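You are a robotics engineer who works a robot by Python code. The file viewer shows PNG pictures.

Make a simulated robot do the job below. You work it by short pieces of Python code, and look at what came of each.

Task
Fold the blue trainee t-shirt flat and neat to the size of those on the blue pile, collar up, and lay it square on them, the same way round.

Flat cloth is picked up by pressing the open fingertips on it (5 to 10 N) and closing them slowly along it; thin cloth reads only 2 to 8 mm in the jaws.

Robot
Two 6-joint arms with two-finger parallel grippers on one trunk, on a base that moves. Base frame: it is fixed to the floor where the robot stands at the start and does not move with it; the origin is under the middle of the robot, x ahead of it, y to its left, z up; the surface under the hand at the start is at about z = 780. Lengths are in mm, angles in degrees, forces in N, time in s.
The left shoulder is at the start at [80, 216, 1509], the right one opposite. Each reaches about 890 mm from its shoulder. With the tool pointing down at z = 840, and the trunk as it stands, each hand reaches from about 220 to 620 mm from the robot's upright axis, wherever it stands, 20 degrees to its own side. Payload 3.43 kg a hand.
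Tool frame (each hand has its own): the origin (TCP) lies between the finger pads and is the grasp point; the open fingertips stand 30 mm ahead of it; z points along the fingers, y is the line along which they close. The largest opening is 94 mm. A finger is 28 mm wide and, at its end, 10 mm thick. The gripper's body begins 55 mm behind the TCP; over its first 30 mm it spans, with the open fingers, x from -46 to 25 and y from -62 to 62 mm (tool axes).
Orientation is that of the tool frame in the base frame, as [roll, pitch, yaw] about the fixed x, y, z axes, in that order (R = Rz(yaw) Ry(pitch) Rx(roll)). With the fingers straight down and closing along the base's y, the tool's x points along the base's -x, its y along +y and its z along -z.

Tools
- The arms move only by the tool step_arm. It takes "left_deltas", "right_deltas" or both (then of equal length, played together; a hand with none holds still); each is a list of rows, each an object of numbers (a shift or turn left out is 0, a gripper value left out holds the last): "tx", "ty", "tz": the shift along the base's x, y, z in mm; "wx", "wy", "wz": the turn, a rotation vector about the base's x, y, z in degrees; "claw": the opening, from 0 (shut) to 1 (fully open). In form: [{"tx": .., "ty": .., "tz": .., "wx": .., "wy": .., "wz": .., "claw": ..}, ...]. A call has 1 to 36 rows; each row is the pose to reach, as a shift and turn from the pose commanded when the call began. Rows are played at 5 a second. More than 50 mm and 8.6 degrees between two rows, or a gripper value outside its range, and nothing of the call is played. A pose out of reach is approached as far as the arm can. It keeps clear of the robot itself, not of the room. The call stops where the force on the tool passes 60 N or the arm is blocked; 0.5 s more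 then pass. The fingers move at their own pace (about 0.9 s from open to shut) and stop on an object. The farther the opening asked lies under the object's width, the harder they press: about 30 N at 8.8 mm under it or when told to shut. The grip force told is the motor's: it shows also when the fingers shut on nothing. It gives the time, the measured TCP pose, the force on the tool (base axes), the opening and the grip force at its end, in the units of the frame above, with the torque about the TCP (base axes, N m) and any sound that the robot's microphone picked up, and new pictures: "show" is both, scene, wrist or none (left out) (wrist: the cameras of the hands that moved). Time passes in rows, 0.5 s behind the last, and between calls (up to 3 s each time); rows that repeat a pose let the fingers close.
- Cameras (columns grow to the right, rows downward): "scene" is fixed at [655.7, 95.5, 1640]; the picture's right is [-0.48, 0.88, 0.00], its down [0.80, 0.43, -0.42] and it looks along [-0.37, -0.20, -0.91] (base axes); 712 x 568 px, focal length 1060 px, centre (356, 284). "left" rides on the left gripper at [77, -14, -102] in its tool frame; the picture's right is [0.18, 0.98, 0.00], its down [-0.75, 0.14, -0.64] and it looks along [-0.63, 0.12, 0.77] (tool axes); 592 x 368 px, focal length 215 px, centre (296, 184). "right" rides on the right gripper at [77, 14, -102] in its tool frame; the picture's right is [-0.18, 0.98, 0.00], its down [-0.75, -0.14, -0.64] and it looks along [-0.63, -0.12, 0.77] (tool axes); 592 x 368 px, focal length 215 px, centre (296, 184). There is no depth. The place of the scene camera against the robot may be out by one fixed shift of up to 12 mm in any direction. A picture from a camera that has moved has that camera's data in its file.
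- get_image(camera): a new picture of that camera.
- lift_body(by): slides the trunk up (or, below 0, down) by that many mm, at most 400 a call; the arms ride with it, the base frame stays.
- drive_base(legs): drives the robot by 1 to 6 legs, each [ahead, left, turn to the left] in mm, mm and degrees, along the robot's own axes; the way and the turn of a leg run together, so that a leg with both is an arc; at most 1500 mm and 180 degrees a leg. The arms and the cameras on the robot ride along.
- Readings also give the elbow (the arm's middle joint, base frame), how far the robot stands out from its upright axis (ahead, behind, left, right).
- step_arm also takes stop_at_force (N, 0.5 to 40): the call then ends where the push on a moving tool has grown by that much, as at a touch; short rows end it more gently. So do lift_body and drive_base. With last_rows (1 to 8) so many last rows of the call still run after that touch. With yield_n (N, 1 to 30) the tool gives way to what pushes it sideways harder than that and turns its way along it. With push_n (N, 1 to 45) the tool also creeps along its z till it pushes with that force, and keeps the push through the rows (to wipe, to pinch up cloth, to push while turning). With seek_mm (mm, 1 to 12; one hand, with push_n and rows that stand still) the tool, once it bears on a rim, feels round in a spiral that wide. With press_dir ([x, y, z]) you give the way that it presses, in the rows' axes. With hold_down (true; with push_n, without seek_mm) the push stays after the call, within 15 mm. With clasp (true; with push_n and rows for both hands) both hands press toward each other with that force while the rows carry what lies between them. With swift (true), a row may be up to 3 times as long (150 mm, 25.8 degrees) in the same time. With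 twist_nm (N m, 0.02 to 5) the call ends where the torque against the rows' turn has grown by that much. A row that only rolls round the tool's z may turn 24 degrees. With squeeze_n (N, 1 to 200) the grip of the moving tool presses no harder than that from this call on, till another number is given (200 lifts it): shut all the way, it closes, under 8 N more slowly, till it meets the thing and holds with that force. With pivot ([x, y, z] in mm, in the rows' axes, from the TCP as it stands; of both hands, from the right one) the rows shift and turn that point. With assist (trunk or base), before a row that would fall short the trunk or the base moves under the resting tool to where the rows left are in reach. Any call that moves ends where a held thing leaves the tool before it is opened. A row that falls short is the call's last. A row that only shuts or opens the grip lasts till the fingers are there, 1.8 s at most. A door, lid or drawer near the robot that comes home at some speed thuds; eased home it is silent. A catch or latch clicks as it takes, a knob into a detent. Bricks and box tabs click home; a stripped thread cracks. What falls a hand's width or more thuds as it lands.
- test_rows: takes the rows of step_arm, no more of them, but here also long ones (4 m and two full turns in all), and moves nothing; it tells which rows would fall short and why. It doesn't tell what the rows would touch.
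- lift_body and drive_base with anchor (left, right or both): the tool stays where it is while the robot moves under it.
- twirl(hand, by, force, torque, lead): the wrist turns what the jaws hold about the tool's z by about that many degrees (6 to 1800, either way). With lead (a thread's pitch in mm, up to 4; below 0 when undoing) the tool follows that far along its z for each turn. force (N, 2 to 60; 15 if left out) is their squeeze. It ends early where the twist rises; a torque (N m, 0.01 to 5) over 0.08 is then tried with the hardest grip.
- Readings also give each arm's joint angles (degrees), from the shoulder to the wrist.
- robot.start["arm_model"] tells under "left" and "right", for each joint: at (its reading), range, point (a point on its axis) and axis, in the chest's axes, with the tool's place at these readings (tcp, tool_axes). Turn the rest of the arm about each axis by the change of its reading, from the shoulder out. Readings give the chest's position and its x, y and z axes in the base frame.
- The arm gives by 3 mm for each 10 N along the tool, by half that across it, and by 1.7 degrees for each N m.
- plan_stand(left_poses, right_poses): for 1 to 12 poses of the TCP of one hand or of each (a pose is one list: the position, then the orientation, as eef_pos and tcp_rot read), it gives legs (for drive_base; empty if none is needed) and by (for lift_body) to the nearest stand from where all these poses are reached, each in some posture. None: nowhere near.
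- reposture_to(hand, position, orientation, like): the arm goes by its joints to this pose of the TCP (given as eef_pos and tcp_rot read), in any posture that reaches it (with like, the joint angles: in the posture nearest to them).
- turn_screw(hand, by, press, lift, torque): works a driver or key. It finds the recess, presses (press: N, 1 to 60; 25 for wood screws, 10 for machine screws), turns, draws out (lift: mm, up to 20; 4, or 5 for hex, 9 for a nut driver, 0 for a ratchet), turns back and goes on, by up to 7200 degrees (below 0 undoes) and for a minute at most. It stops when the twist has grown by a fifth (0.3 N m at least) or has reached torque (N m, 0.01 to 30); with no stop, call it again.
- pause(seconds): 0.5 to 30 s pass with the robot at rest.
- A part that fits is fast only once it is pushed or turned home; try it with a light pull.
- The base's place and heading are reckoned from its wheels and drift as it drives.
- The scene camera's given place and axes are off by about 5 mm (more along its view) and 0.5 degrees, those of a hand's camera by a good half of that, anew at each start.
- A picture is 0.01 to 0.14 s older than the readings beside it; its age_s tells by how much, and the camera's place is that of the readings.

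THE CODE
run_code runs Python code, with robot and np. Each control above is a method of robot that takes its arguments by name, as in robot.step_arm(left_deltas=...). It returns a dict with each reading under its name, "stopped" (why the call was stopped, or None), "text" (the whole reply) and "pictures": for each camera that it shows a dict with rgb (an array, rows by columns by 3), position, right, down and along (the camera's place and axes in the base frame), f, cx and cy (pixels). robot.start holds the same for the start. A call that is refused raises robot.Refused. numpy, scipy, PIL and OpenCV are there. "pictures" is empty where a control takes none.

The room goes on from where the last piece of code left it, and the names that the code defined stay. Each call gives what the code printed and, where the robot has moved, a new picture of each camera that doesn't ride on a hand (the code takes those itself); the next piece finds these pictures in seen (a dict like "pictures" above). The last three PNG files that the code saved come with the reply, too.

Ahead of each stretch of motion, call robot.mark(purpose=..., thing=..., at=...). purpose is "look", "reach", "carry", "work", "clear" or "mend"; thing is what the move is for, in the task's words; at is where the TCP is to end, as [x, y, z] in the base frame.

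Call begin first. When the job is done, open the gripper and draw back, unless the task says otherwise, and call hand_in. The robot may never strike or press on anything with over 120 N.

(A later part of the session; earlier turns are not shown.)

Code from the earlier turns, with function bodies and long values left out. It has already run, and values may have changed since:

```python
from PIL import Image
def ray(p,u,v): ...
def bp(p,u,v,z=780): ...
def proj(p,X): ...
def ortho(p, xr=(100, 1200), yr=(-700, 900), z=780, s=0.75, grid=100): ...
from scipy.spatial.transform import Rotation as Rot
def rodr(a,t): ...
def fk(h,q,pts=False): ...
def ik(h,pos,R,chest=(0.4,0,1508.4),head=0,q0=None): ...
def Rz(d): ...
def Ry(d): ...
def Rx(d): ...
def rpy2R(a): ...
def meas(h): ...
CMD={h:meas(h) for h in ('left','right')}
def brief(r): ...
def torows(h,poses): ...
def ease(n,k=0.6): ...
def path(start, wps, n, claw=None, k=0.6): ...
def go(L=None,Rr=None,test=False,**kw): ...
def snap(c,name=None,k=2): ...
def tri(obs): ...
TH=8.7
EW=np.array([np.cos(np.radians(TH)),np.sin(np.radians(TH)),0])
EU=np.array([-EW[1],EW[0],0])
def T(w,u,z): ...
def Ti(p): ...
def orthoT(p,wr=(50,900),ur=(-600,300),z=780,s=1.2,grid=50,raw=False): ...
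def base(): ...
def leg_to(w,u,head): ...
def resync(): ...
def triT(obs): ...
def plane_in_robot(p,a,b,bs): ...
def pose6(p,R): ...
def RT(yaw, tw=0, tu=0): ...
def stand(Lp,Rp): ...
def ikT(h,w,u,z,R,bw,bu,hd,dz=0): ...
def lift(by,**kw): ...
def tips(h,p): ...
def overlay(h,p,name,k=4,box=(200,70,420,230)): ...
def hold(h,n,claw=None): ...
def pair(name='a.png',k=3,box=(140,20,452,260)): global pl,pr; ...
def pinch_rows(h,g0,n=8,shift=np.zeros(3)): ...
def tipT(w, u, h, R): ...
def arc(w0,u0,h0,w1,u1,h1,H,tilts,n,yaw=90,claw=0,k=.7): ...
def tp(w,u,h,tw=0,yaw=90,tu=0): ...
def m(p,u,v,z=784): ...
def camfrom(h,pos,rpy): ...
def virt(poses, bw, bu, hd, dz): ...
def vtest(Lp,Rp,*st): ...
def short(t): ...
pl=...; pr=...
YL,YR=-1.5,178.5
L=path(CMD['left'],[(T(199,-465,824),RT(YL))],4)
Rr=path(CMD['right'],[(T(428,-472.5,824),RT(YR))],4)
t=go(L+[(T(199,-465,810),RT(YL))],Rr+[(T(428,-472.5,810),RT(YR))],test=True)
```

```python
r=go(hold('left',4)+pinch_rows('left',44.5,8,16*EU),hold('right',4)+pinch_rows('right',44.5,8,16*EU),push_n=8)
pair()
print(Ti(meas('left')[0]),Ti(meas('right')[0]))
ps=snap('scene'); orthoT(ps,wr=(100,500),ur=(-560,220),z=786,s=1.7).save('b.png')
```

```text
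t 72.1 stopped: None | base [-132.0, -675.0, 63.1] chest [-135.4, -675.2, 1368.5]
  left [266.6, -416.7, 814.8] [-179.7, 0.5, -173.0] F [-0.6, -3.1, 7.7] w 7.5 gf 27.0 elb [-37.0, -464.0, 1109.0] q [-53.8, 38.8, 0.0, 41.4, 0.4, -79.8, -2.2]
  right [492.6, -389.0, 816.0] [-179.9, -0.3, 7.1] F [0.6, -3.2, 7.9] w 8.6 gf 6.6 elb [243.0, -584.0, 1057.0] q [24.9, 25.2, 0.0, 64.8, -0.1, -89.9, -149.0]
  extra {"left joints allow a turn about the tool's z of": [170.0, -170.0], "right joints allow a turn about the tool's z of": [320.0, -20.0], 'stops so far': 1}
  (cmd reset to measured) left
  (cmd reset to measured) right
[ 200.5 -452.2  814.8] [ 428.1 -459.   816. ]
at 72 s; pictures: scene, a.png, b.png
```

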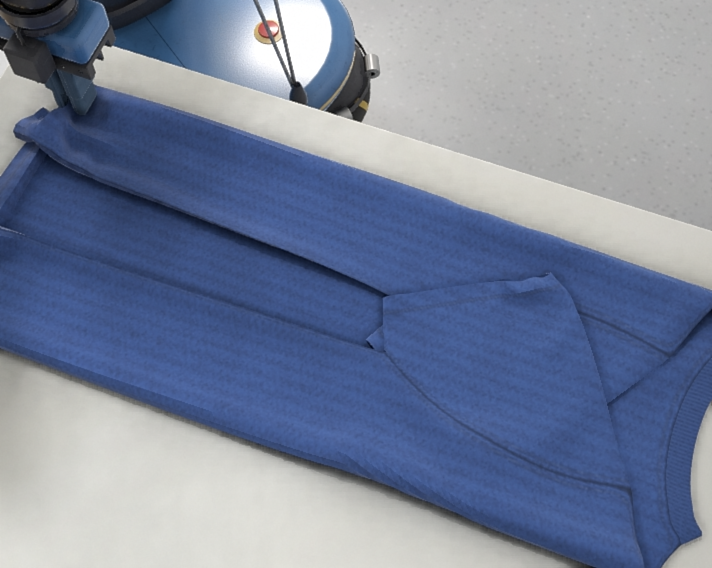

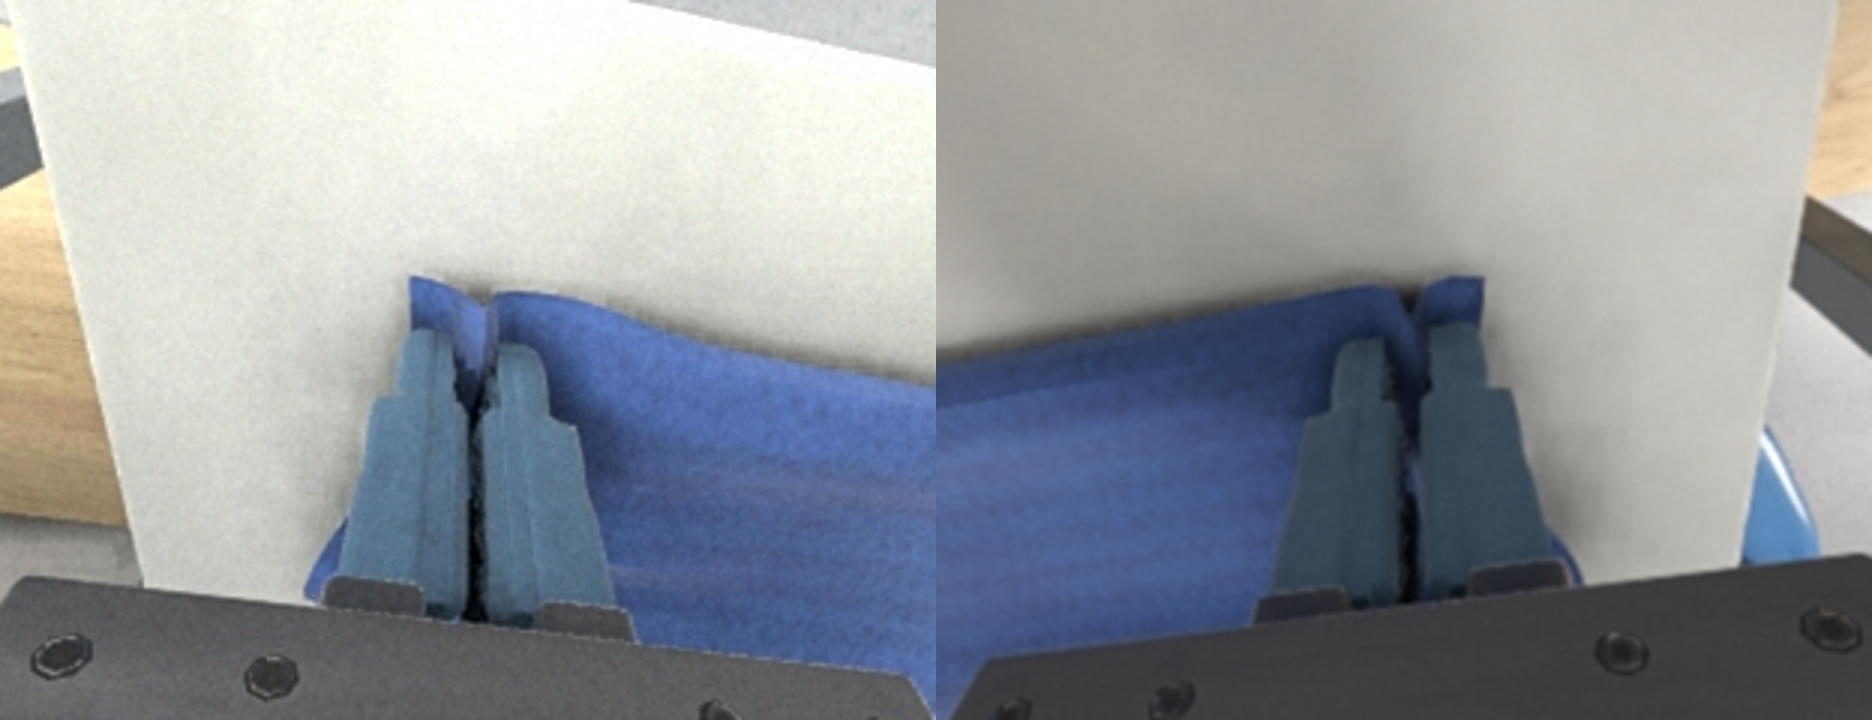

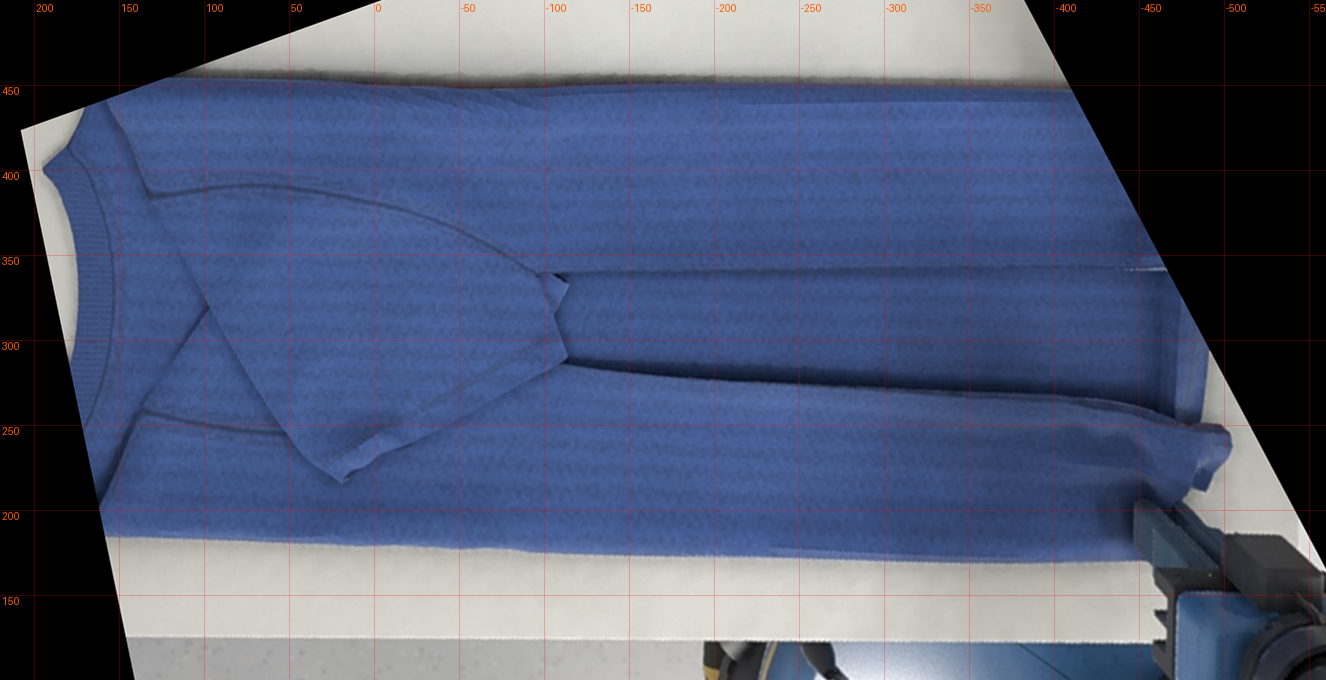

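```python
D=np.sin(np.radians(1.6))*EW+np.cos(np.radians(1.6))*EU
UP=np.array([0,0,1.])
def rel_path(h,offs,n,claw=0,k=.7):
    p,R=CMD[h]
    return path(CMD[h],[(p+o,R) for o in offs],n,claw=claw,k=k)
offs=[4*D+25*UP,25*D+85*UP,62*D+143*UP]
L=rel_path('left',offs,9);Rr=rel_path('right',offs,9)
t=go(L,Rr,test=True)
if 'every row' in t['text']:
    robot.mark(purpose='work',thing='blue t-shirt: fold the hem up to the shoulders',at=T(216,122,840).tolist())
    r=go(L,Rr); resync()
    pair('a.png',k=2,box=(60,0,532,260))
    print(Ti(meas('left')[0]),Ti(meas('right')[0]))
```

```text
every row is in reach
t 75.1 stopped: None | base [-131.9, -675.0, 63.1] chest [-133.3, -673.2, 1368.4]
  left [257.6, -353.1, 952.1] [-179.8, 0.0, -173.0] F [-1.8, -0.3, -2.4] w 6.4 gf 23.3 elb [-47.0, -437.0, 1106.0] q [-47.5, 37.9, 0.0, 68.1, 0.2, -106.0, -8.4]
  right [484.8, -326.0, 954.3] [-179.9, -0.1, 7.2] F [0.6, -0.5, 0.3] w 8.1 gf 5.7 elb [260.0, -542.0, 1085.0] q [19.2, 33.0, 0.0, 77.1, 0.1, -110.0, -143.3]
  extra {"left joints allow a turn about the tool's z of": [160.0, -80.0], "right joints allow a turn about the tool's z of": [310.0, -20.0], 'stops so far': 1}
  (cmd reset to measured) left
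  (cmd reset to measured) right
[ 201.2 -388.   952.1] [ 429.9 -395.6  954.3]
at 75 s; pictures: scene, a.png
```

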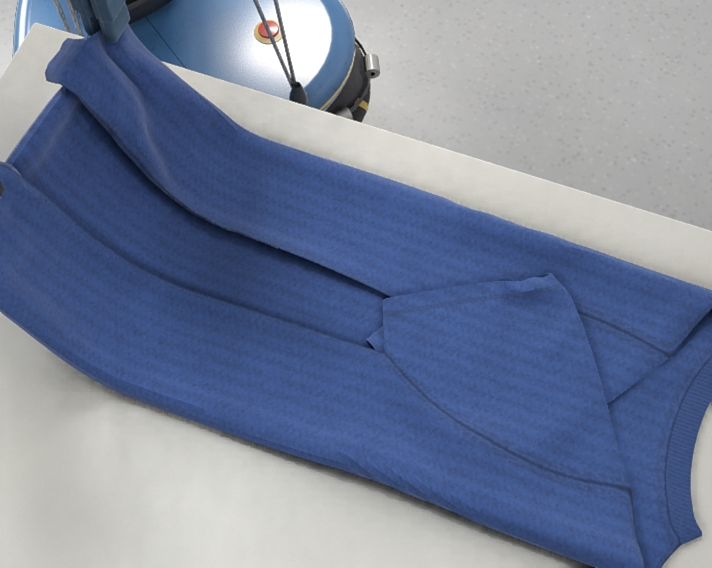

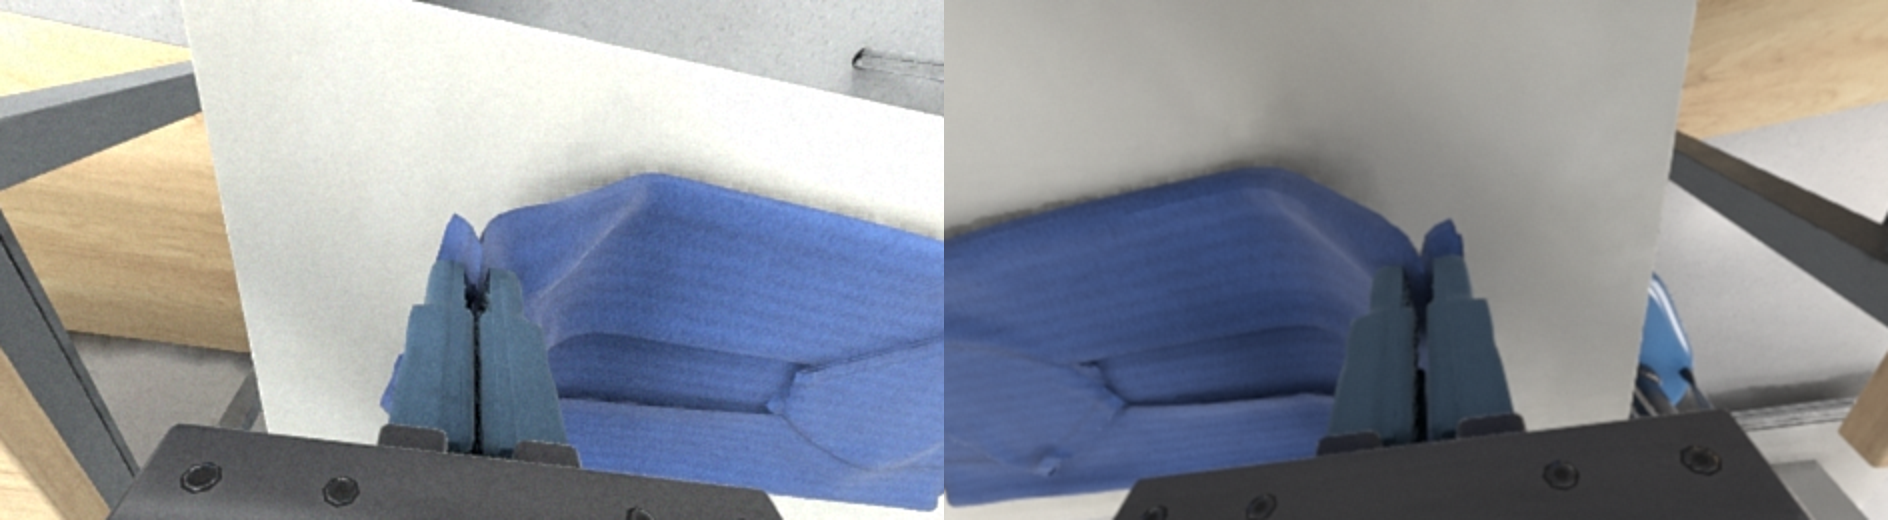

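```python
bT=Ti([*base()[:2],0])
r=robot.drive_base(legs=[leg_to(bT[0]+11,bT[1]+420,base()[2])]); brief(r); resync()
print('base',Ti([*base()[:2],0]),base()[2]-TH,Ti(meas('left')[0]),Ti(meas('right')[0]))
pl=snap('left','l.png'); pr=snap('right','r.png')
ps=snap('scene'); orthoT(ps,wr=(100,500),ur=(-560,220),z=790,s=1.7).save('b.png')
```

```text
t 82.0 stopped: None | base [-187.4, -252.0, 63.1] chest [-190.5, -250.9, 1368.4]
  left [200.6, 68.7, 951.6] [-179.7, 0.0, -172.9] F [-0.1, 0.7, -0.5] w 5.3 gf 20.6 elb [-104.0, -17.0, 1106.0] q [-47.5, 37.9, 0.0, 68.0, 0.2, -106.0, -8.4]
  right [428.0, 95.0, 954.3] [-180.0, -0.1, 7.1] F [0.7, -0.1, 0.1] w 8.1 gf 5.3 elb [203.0, -122.0, 1085.0] q [19.3, 33.0, 0.0, 77.2, 0.0, -110.1, -143.4]
  extra {'stops so far': 1}
base [-223.4 -220.8    0. ] 54.400000000000006 [208.7  37.6 951.6] [437.4  29.2 954.3]
at 83 s; pictures: scene, l.png, r.png, b.png
```

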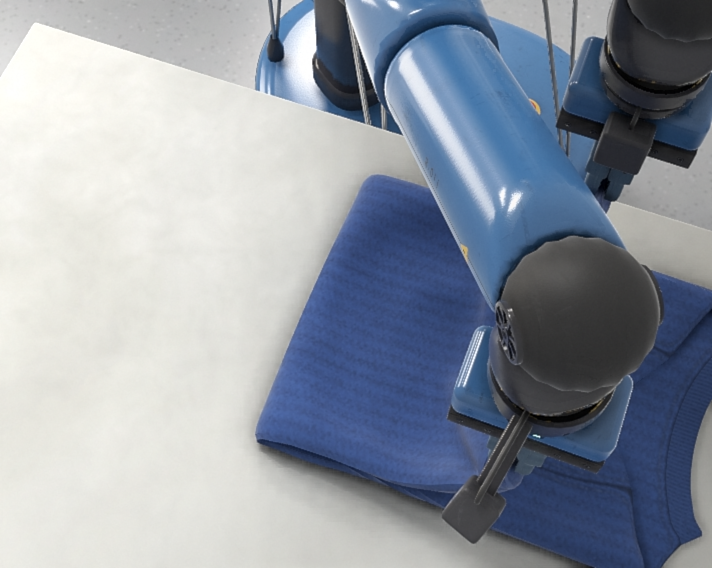

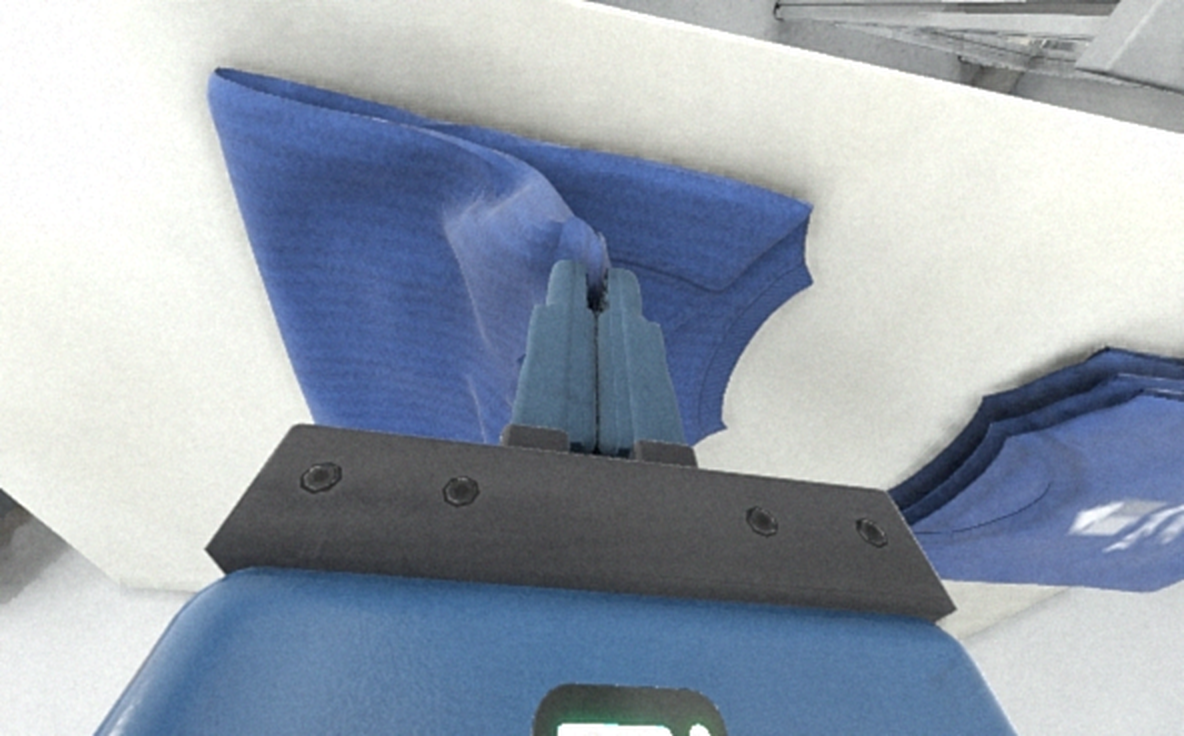

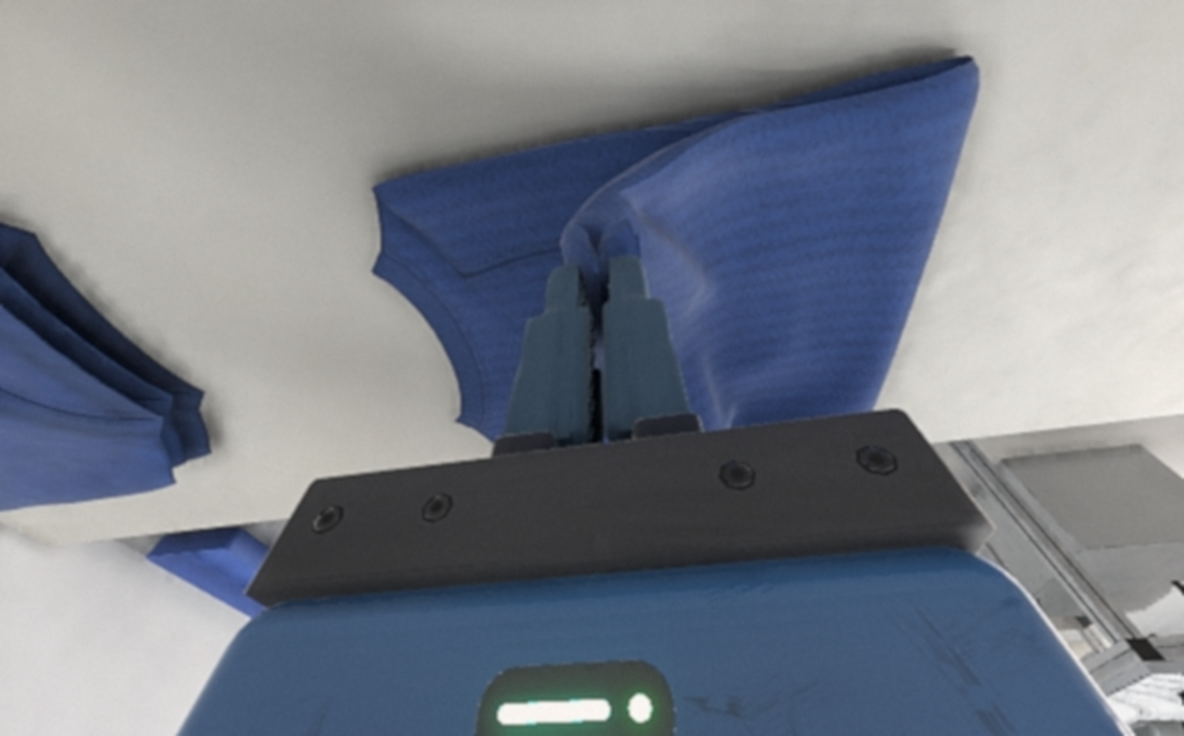

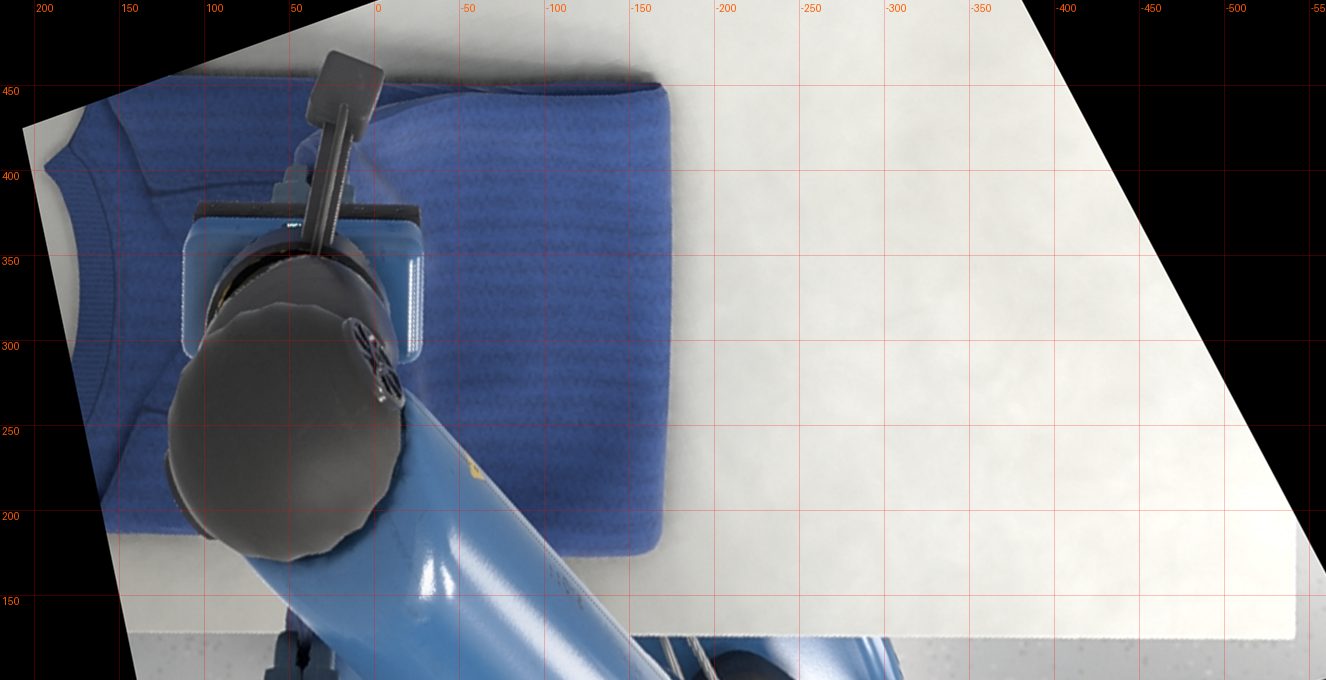

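```python
print('L shoulder',m(pl,811,205,787),'neck',m(pl,813,284,785),m(pl,726,428,785),'nose',m(pl,209,92,795),m(pl,310,410,795),'side',m(pl,600,148,787),m(pl,220,68,787))
print('R shoulder',m(pr,373,188,787),'neck',m(pr,372,271,785),m(pr,456,420,785),'nose',m(pr,979,72,795),m(pr,875,405,795),'side',m(pr,600,134,787),m(pr,970,56,787))
print('pile L',[m(pl,u,v,z) for u,v,z in [(1118,375+25,833),(1008,437,830),(1107,348,790),(983,397,790)]])
print('pile R',[m(pr,u,v,z) for u,v,z in [(175,483,833),(163,418,830),(204,391,790),(211,454,790),(36,233,790)]])
print('table edge',m(pl,590,0,782),m(pl,1184,132,782))
```

```text
L shoulder [202.  169.4 787. ] neck [253.6 198.  785. ] [405.6 190.3 785. ] nose [ 194.1 -166.8  795. ] [ 429.9 -176.3  795. ] side [190.6  36.  787. ] [ 183.9 -162.7  787. ]
R shoulder [460.8 158.1 787. ] neck [410.  189.6 785. ] [257.  194.3 785. ] nose [ 448.9 -175.1  795. ] [ 208.6 -171.3  795. ] side [460.4  17.3 787. ] [ 455.3 -173.9  787. ]
pile L [array([284.6, 425.5, 833. ]), array([335. , 383.6, 830. ]), array([267.7, 444. , 790. ]), array([329.3, 388.2, 790. ])]
pile R [array([279.1, 437.2, 833. ]), array([348.8, 382.8, 830. ]), array([340.4, 386.3, 790. ]), array([267. , 445.3, 790. ]), array([482. , 383.8, 790. ])]
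table edge [128.3  20.7 782. ] [132.5 360.2 782. ]
at 83 s; pictures: none, as the robot has not moved
```

```python
L=path(CMD['left'],[tp(211,80,105,0,YL,2),tp(213,111,58,0,YL,4),tp(214,125,24,0,YL,4)],10,claw=0)
Rr=path(CMD['right'],[tp(440,71,105,0,YR,2),tp(442,102,58,0,YR,4),tp(443,116,24,0,YR,4)],10,claw=0)
t=go(L,Rr,test=True)
if 'every row' in t['text']:
    r=go(L,Rr)
    pl=snap('left','l.png'); pr=snap('right','r.png')
    ps=snap('scene'); orthoT(ps,wr=(100,500),ur=(-260,220),z=795,s=2.2).save('b.png')
    print(Ti(meas('left')[0]),Ti(meas('right')[0]))
```

```text
every row is in reach
t 87.6 stopped: None | base [-187.4, -252.3, 63.1] chest [-190.7, -253.5, 1368.5]
  left [192.5, 152.2, 837.5] [176.2, 0.1, -173.0] F [0.4, -0.5, 1.7] w 5.3 gf 20.1 elb [-89.0, 22.0, 1133.0] q [-40.6, 43.9, 0.0, 36.1, -3.7, -79.0, -14.7]
  right [420.0, 178.3, 837.4] [-175.8, 0.1, 7.1] F [1.0, -1.8, 0.7] w 8.1 gf 6.2 elb [223.0, -67.0, 1138.0] q [13.9, 44.9, 0.0, 34.2, 3.2, -76.5, -138.7]
  extra {"left joints allow a turn about the tool's z of": [150.0, -180.0], "right joints allow a turn about the tool's z of": [310.0, -30.0], 'stops so far': 1}
[213.3 121.3 837.5] [442.1 112.7 837.4]
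at 88 s; pictures: scene, l.png, r.png, b.png
```

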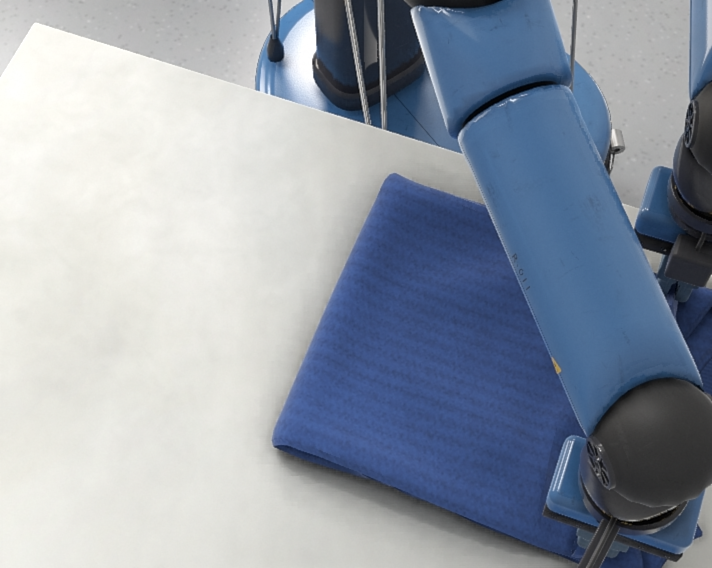

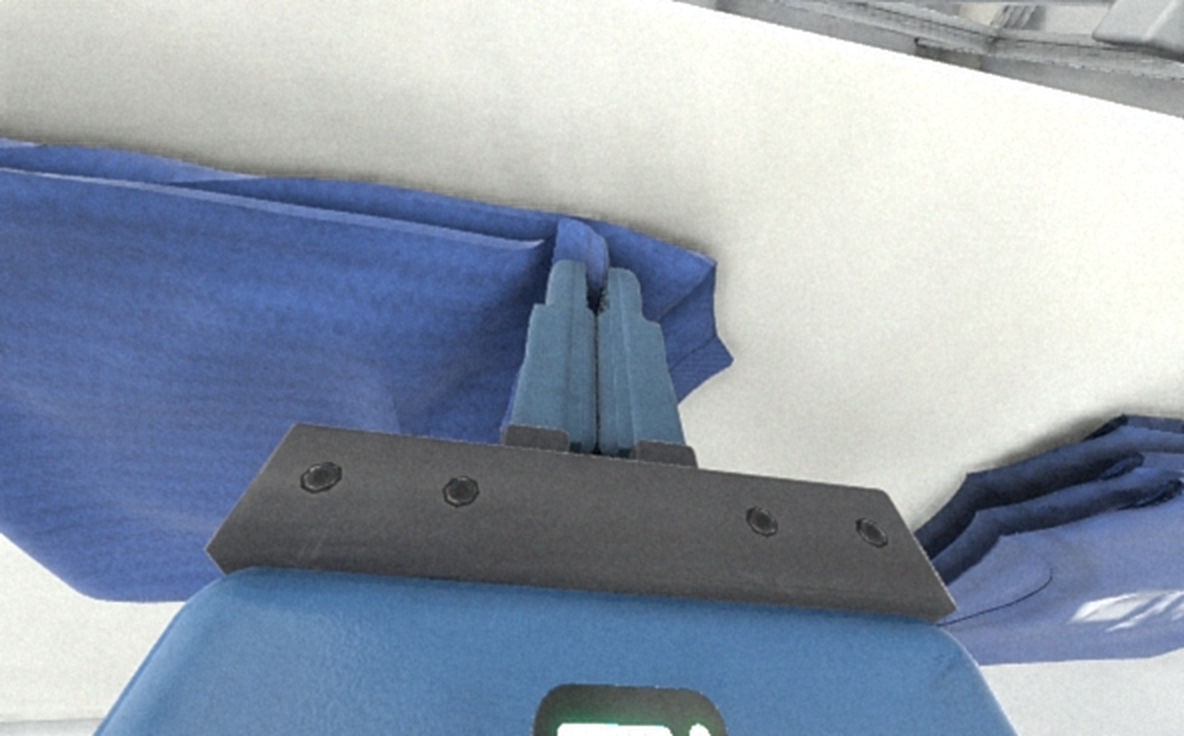

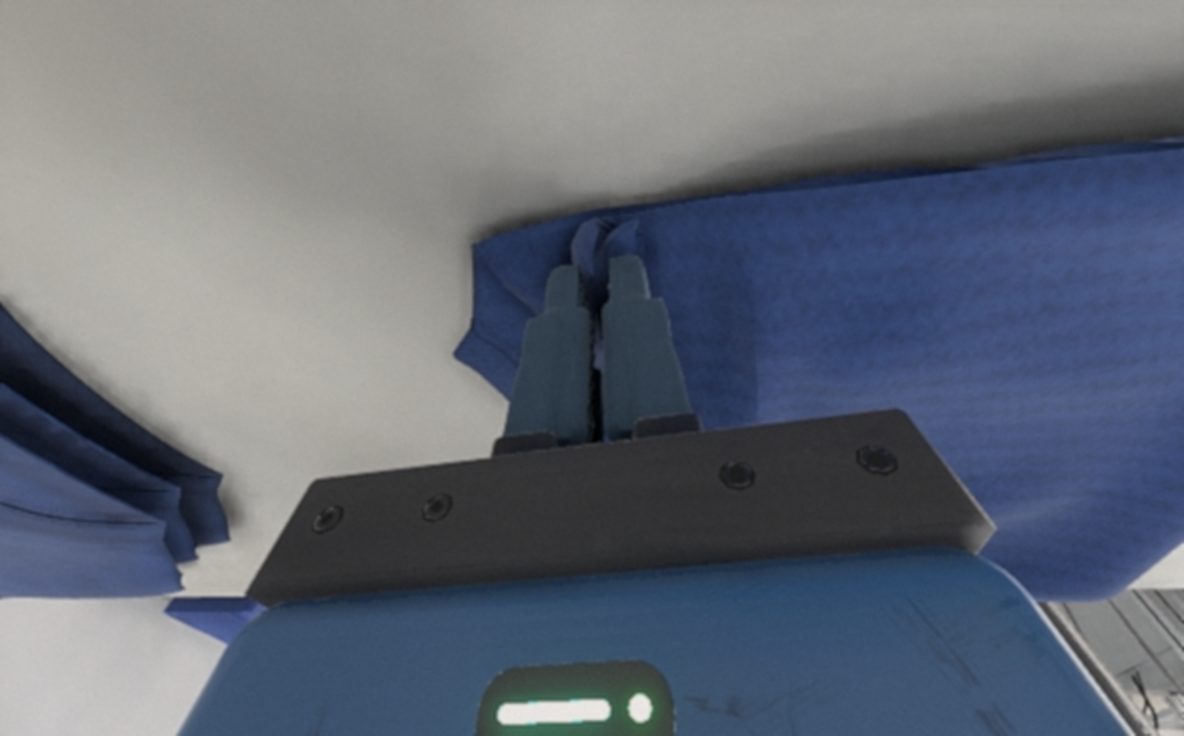

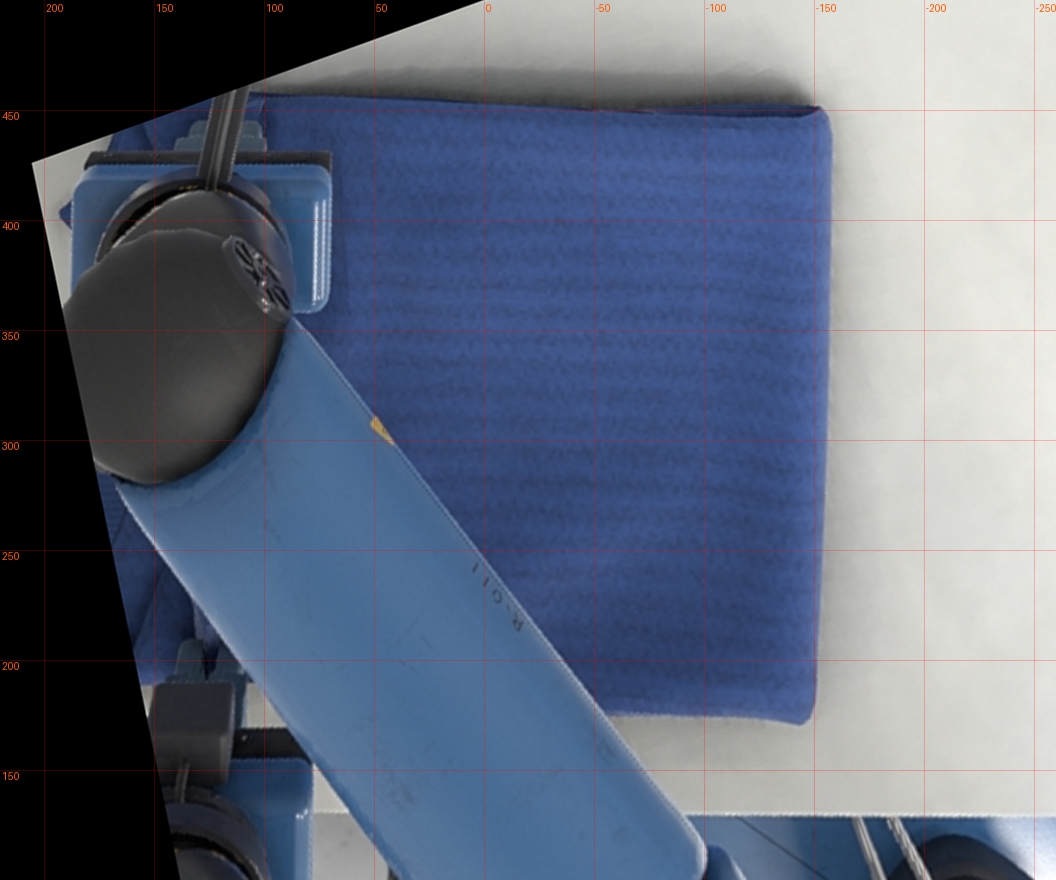

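```python
L=hold('left',1,0.48)+path(CMD['left'],[tp(215,160,25,0,YL,12),tp(216,188,28,0,YL,18),tp(216,196,48,0,YL,18)],9,claw=0.48)
Rr=hold('right',1,0.48)+path(CMD['right'],[tp(443,151,25,0,YR,12),tp(444,179,28,0,YR,18),tp(444,187,48,0,YR,18)],9,claw=0.48)
t=go(L,Rr,test=True)
if 'every row' in t['text']:
    robot.mark(purpose='clear',thing='blue t-shirt: smooth the hem and let go',at=L[-1][0].tolist())
    r=go(L,Rr)
    pl=snap('left','l.png'); pr=snap('right','r.png')
    ps=snap('scene'); orthoT(ps,wr=(100,500),ur=(-260,220),z=795,s=2.2).save('b.png')
```

```text
every row is in reach
t 91.4 stopped: None | base [-187.4, -252.3, 63.1] chest [-190.2, -253.1, 1368.4]
  left [185.4, 215.5, 859.1] [162.0, -0.5, -173.0] F [0.6, 0.4, -0.8] w 45.3 gf 0.1 elb [-88.0, 29.0, 1138.0] q [-39.4, 44.8, 0.0, 36.8, -17.8, -77.3, -13.4]
  right [411.7, 242.1, 859.6] [-162.1, 0.4, 7.3] F [0.8, -0.7, 2.0] w 45.1 gf 0.1 elb [226.0, -54.0, 1153.0] q [12.8, 47.9, 0.0, 30.9, 14.4, -67.3, -141.2]
  extra {"left joints allow a turn about the tool's z of": [160.0, -180.0], "right joints allow a turn about the tool's z of": [310.0, -30.0], 'stops so far': 1}
at 91 s; pictures: scene, l.png, r.png, b.png
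```

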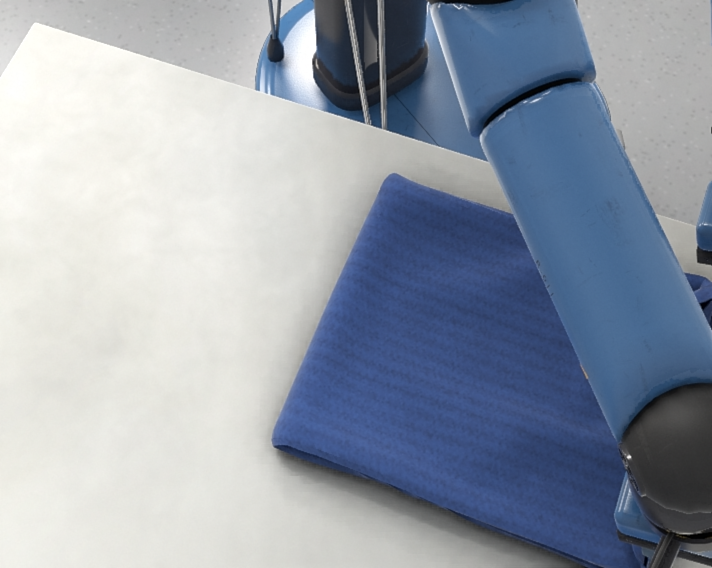

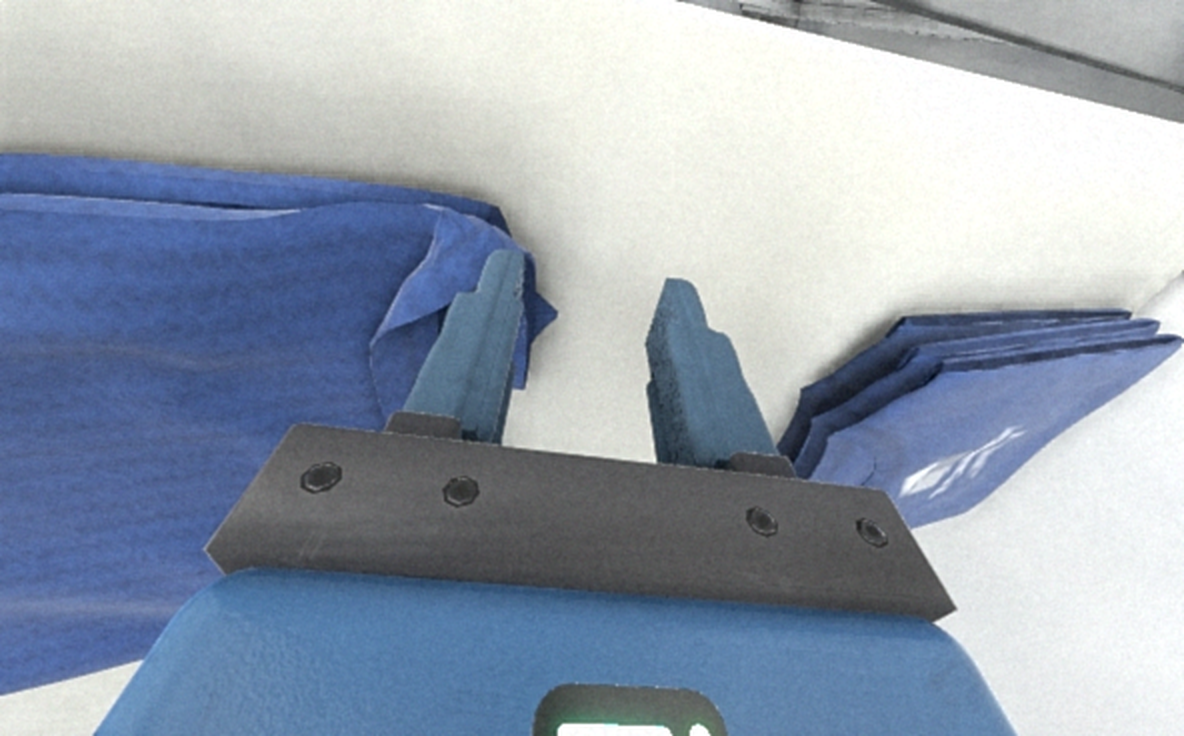

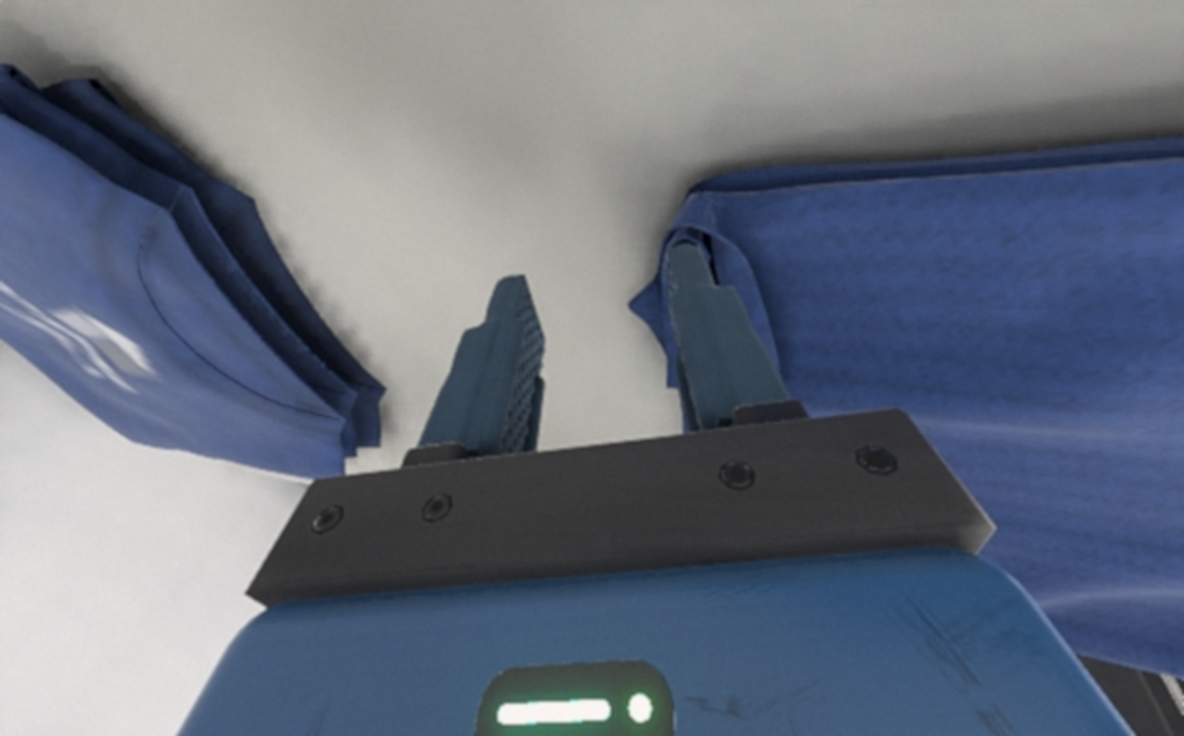

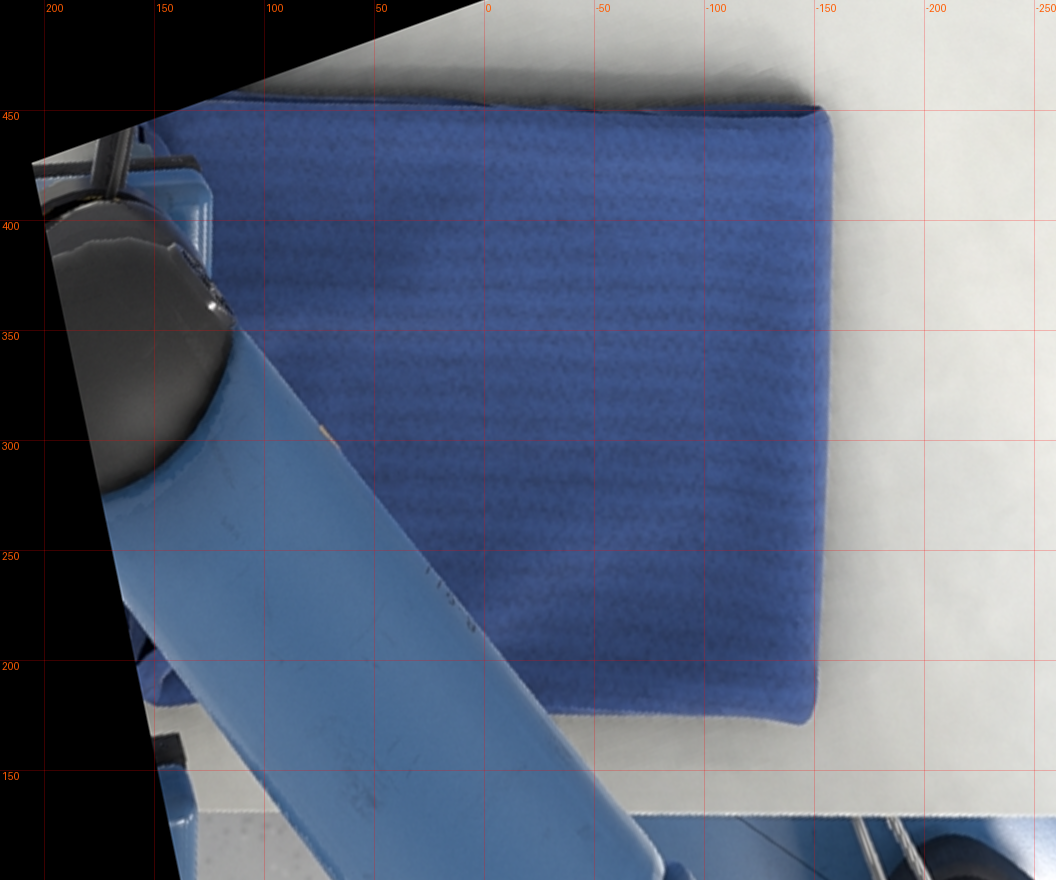

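```python
def crop(p,box,k,gain=1.0):
    im=Image.fromarray(p['rgb']).crop(box).resize(((box[2]-box[0])*k,(box[3]-box[1])*k),Image.BICUBIC)
    return im.point(lambda v:min(255,int(v*gain)))
def avg(c,n=4):
    ps_=[snap(c) for _ in range(n)]; p=dict(ps_[0]); p['rgb']=np.mean([q['rgb'] for q in ps_],0).astype('u1'); return p
pl=avg('left');pr=avg('right')
crop(pl,(160,85,310,225),7,1.3).save('a.png');crop(pr,(290,80,440,220),7,1.9).save('b.png')
crop(ps,(632,240,712,340),8,1.6).save('c.png')
```

```text
at 91 s; pictures: a.png, b.png, c.png
```

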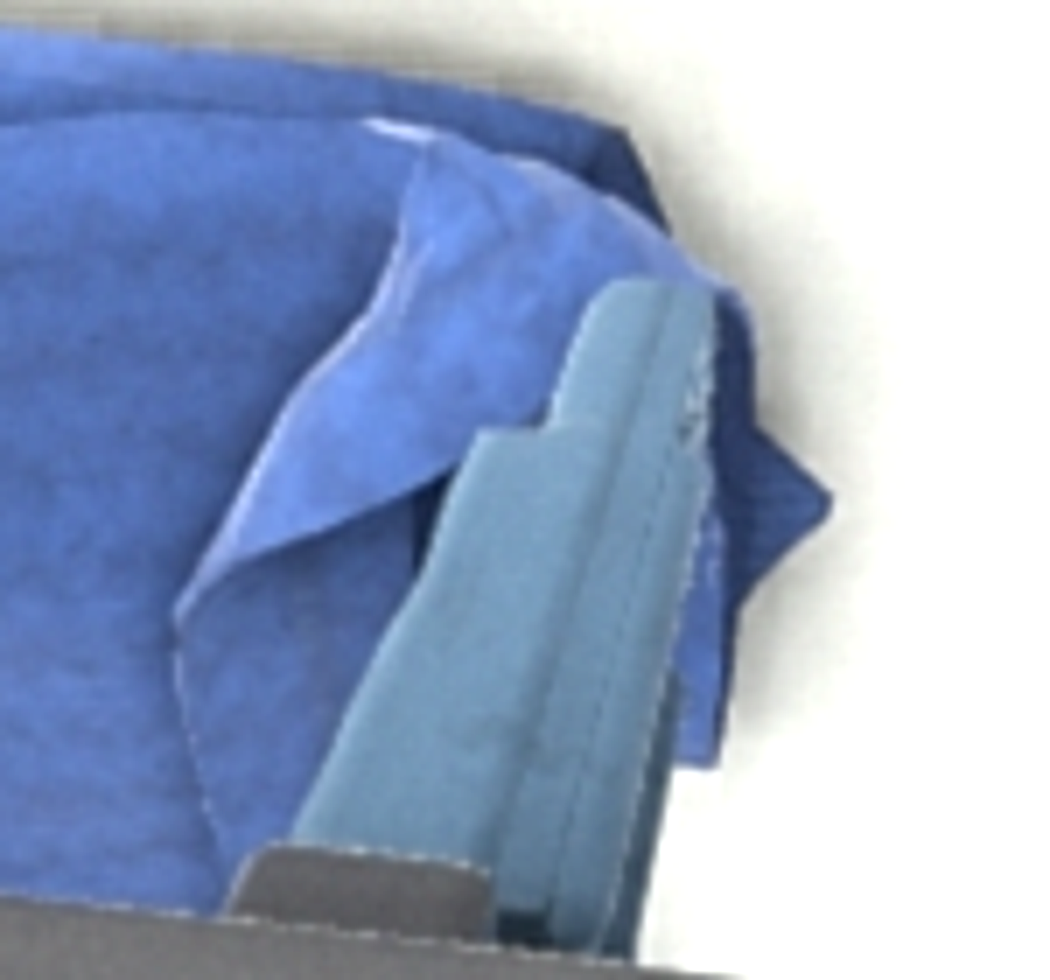

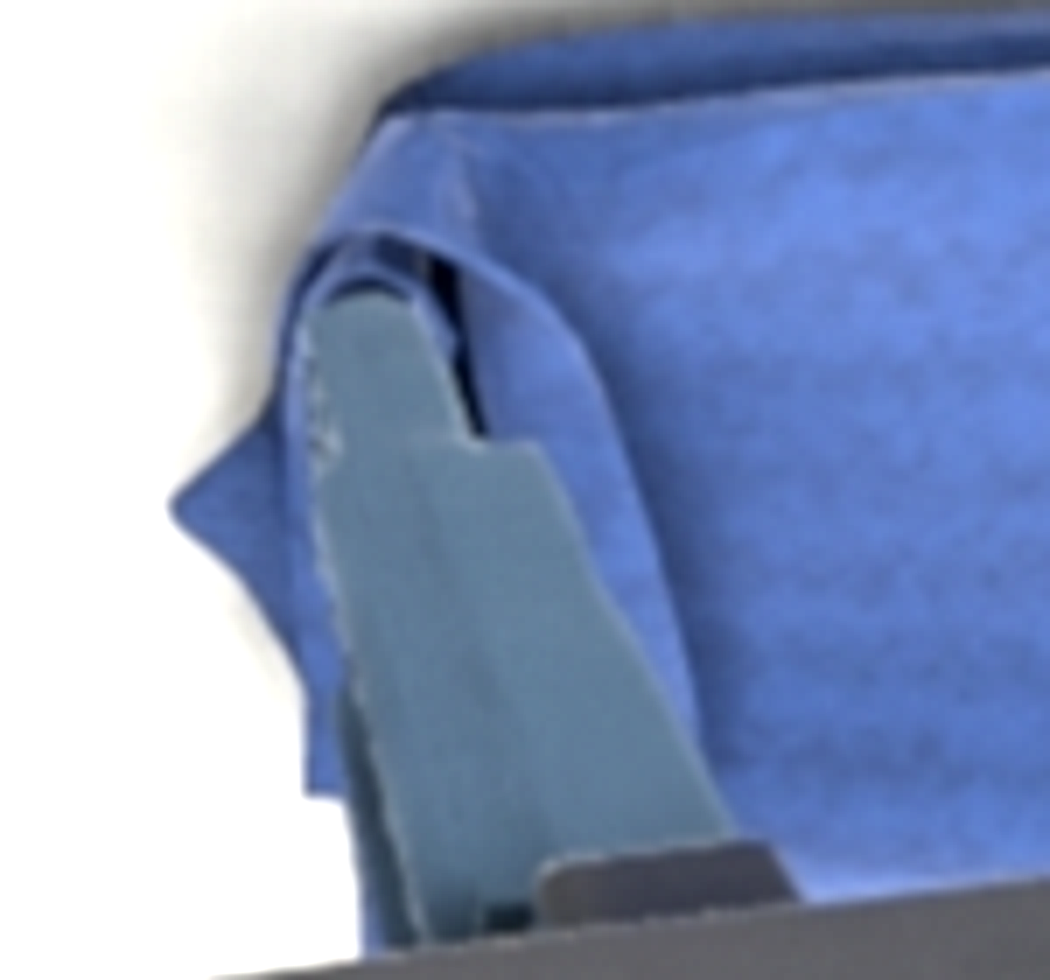

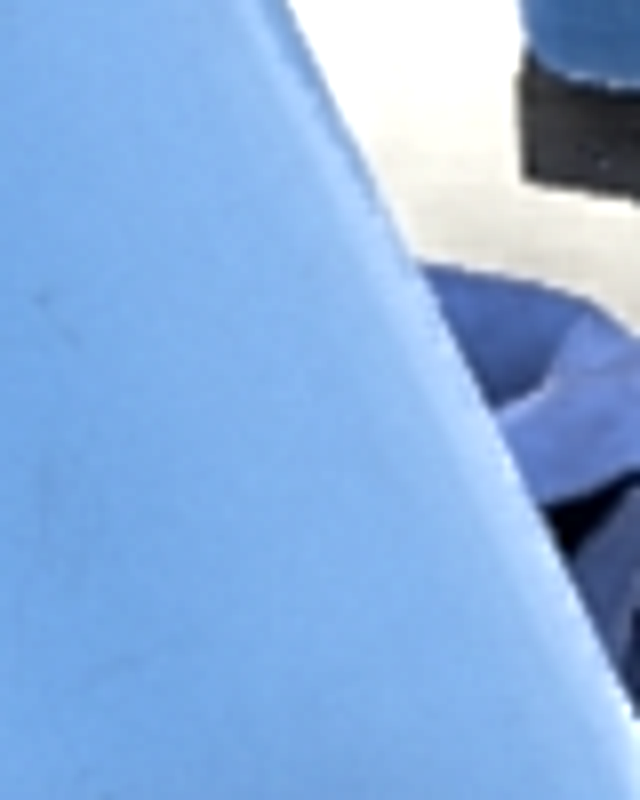

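```python
L=path(CMD['left'],[tp(216,222,50,0,YL,23),tp(216,236,75,0,YL,24)],6,claw=0.48)
Rr=path(CMD['right'],[tp(444,213,50,0,YR,23),tp(444,227,75,0,YR,24)],6,claw=0.48)
t=go(L,Rr,test=True)
if 'every row' in t['text']:
    robot.mark(purpose='clear',thing='blue t-shirt: draw the fingers out of the hem',at=L[-1][0].tolist())
    r=go(L,Rr)
    pl=avg('left');pr=avg('right')
    crop(pl,(60,40,330,240),4,1.2).save('a.png');crop(pr,(270,40,540,240),4,1.7).save('b.png')
```

```text
every row is in reach
t 93.1 stopped: None | base [-187.4, -252.3, 63.1] chest [-190.4, -253.2, 1368.5]
  left [179.3, 252.0, 885.4] [156.0, -0.4, -173.0] F [0.4, 0.8, -0.7] w 45.3 gf 0.1 elb [-93.0, 35.0, 1136.0] q [-37.7, 44.5, 0.0, 40.7, -23.3, -78.7, -15.0]
  right [406.1, 278.4, 885.5] [-156.0, 0.5, 7.3] F [1.0, -0.4, 2.8] w 45.1 gf 0.0 elb [227.0, -43.0, 1167.0] q [11.7, 50.6, 0.0, 29.0, 19.3, -64.0, -141.9]
  extra {"left joints allow a turn about the tool's z of": [150.0, -180.0], "right joints allow a turn about the tool's z of": [310.0, -30.0], 'stops so far': 1}
at 93 s; pictures: scene, a.png, b.png
```

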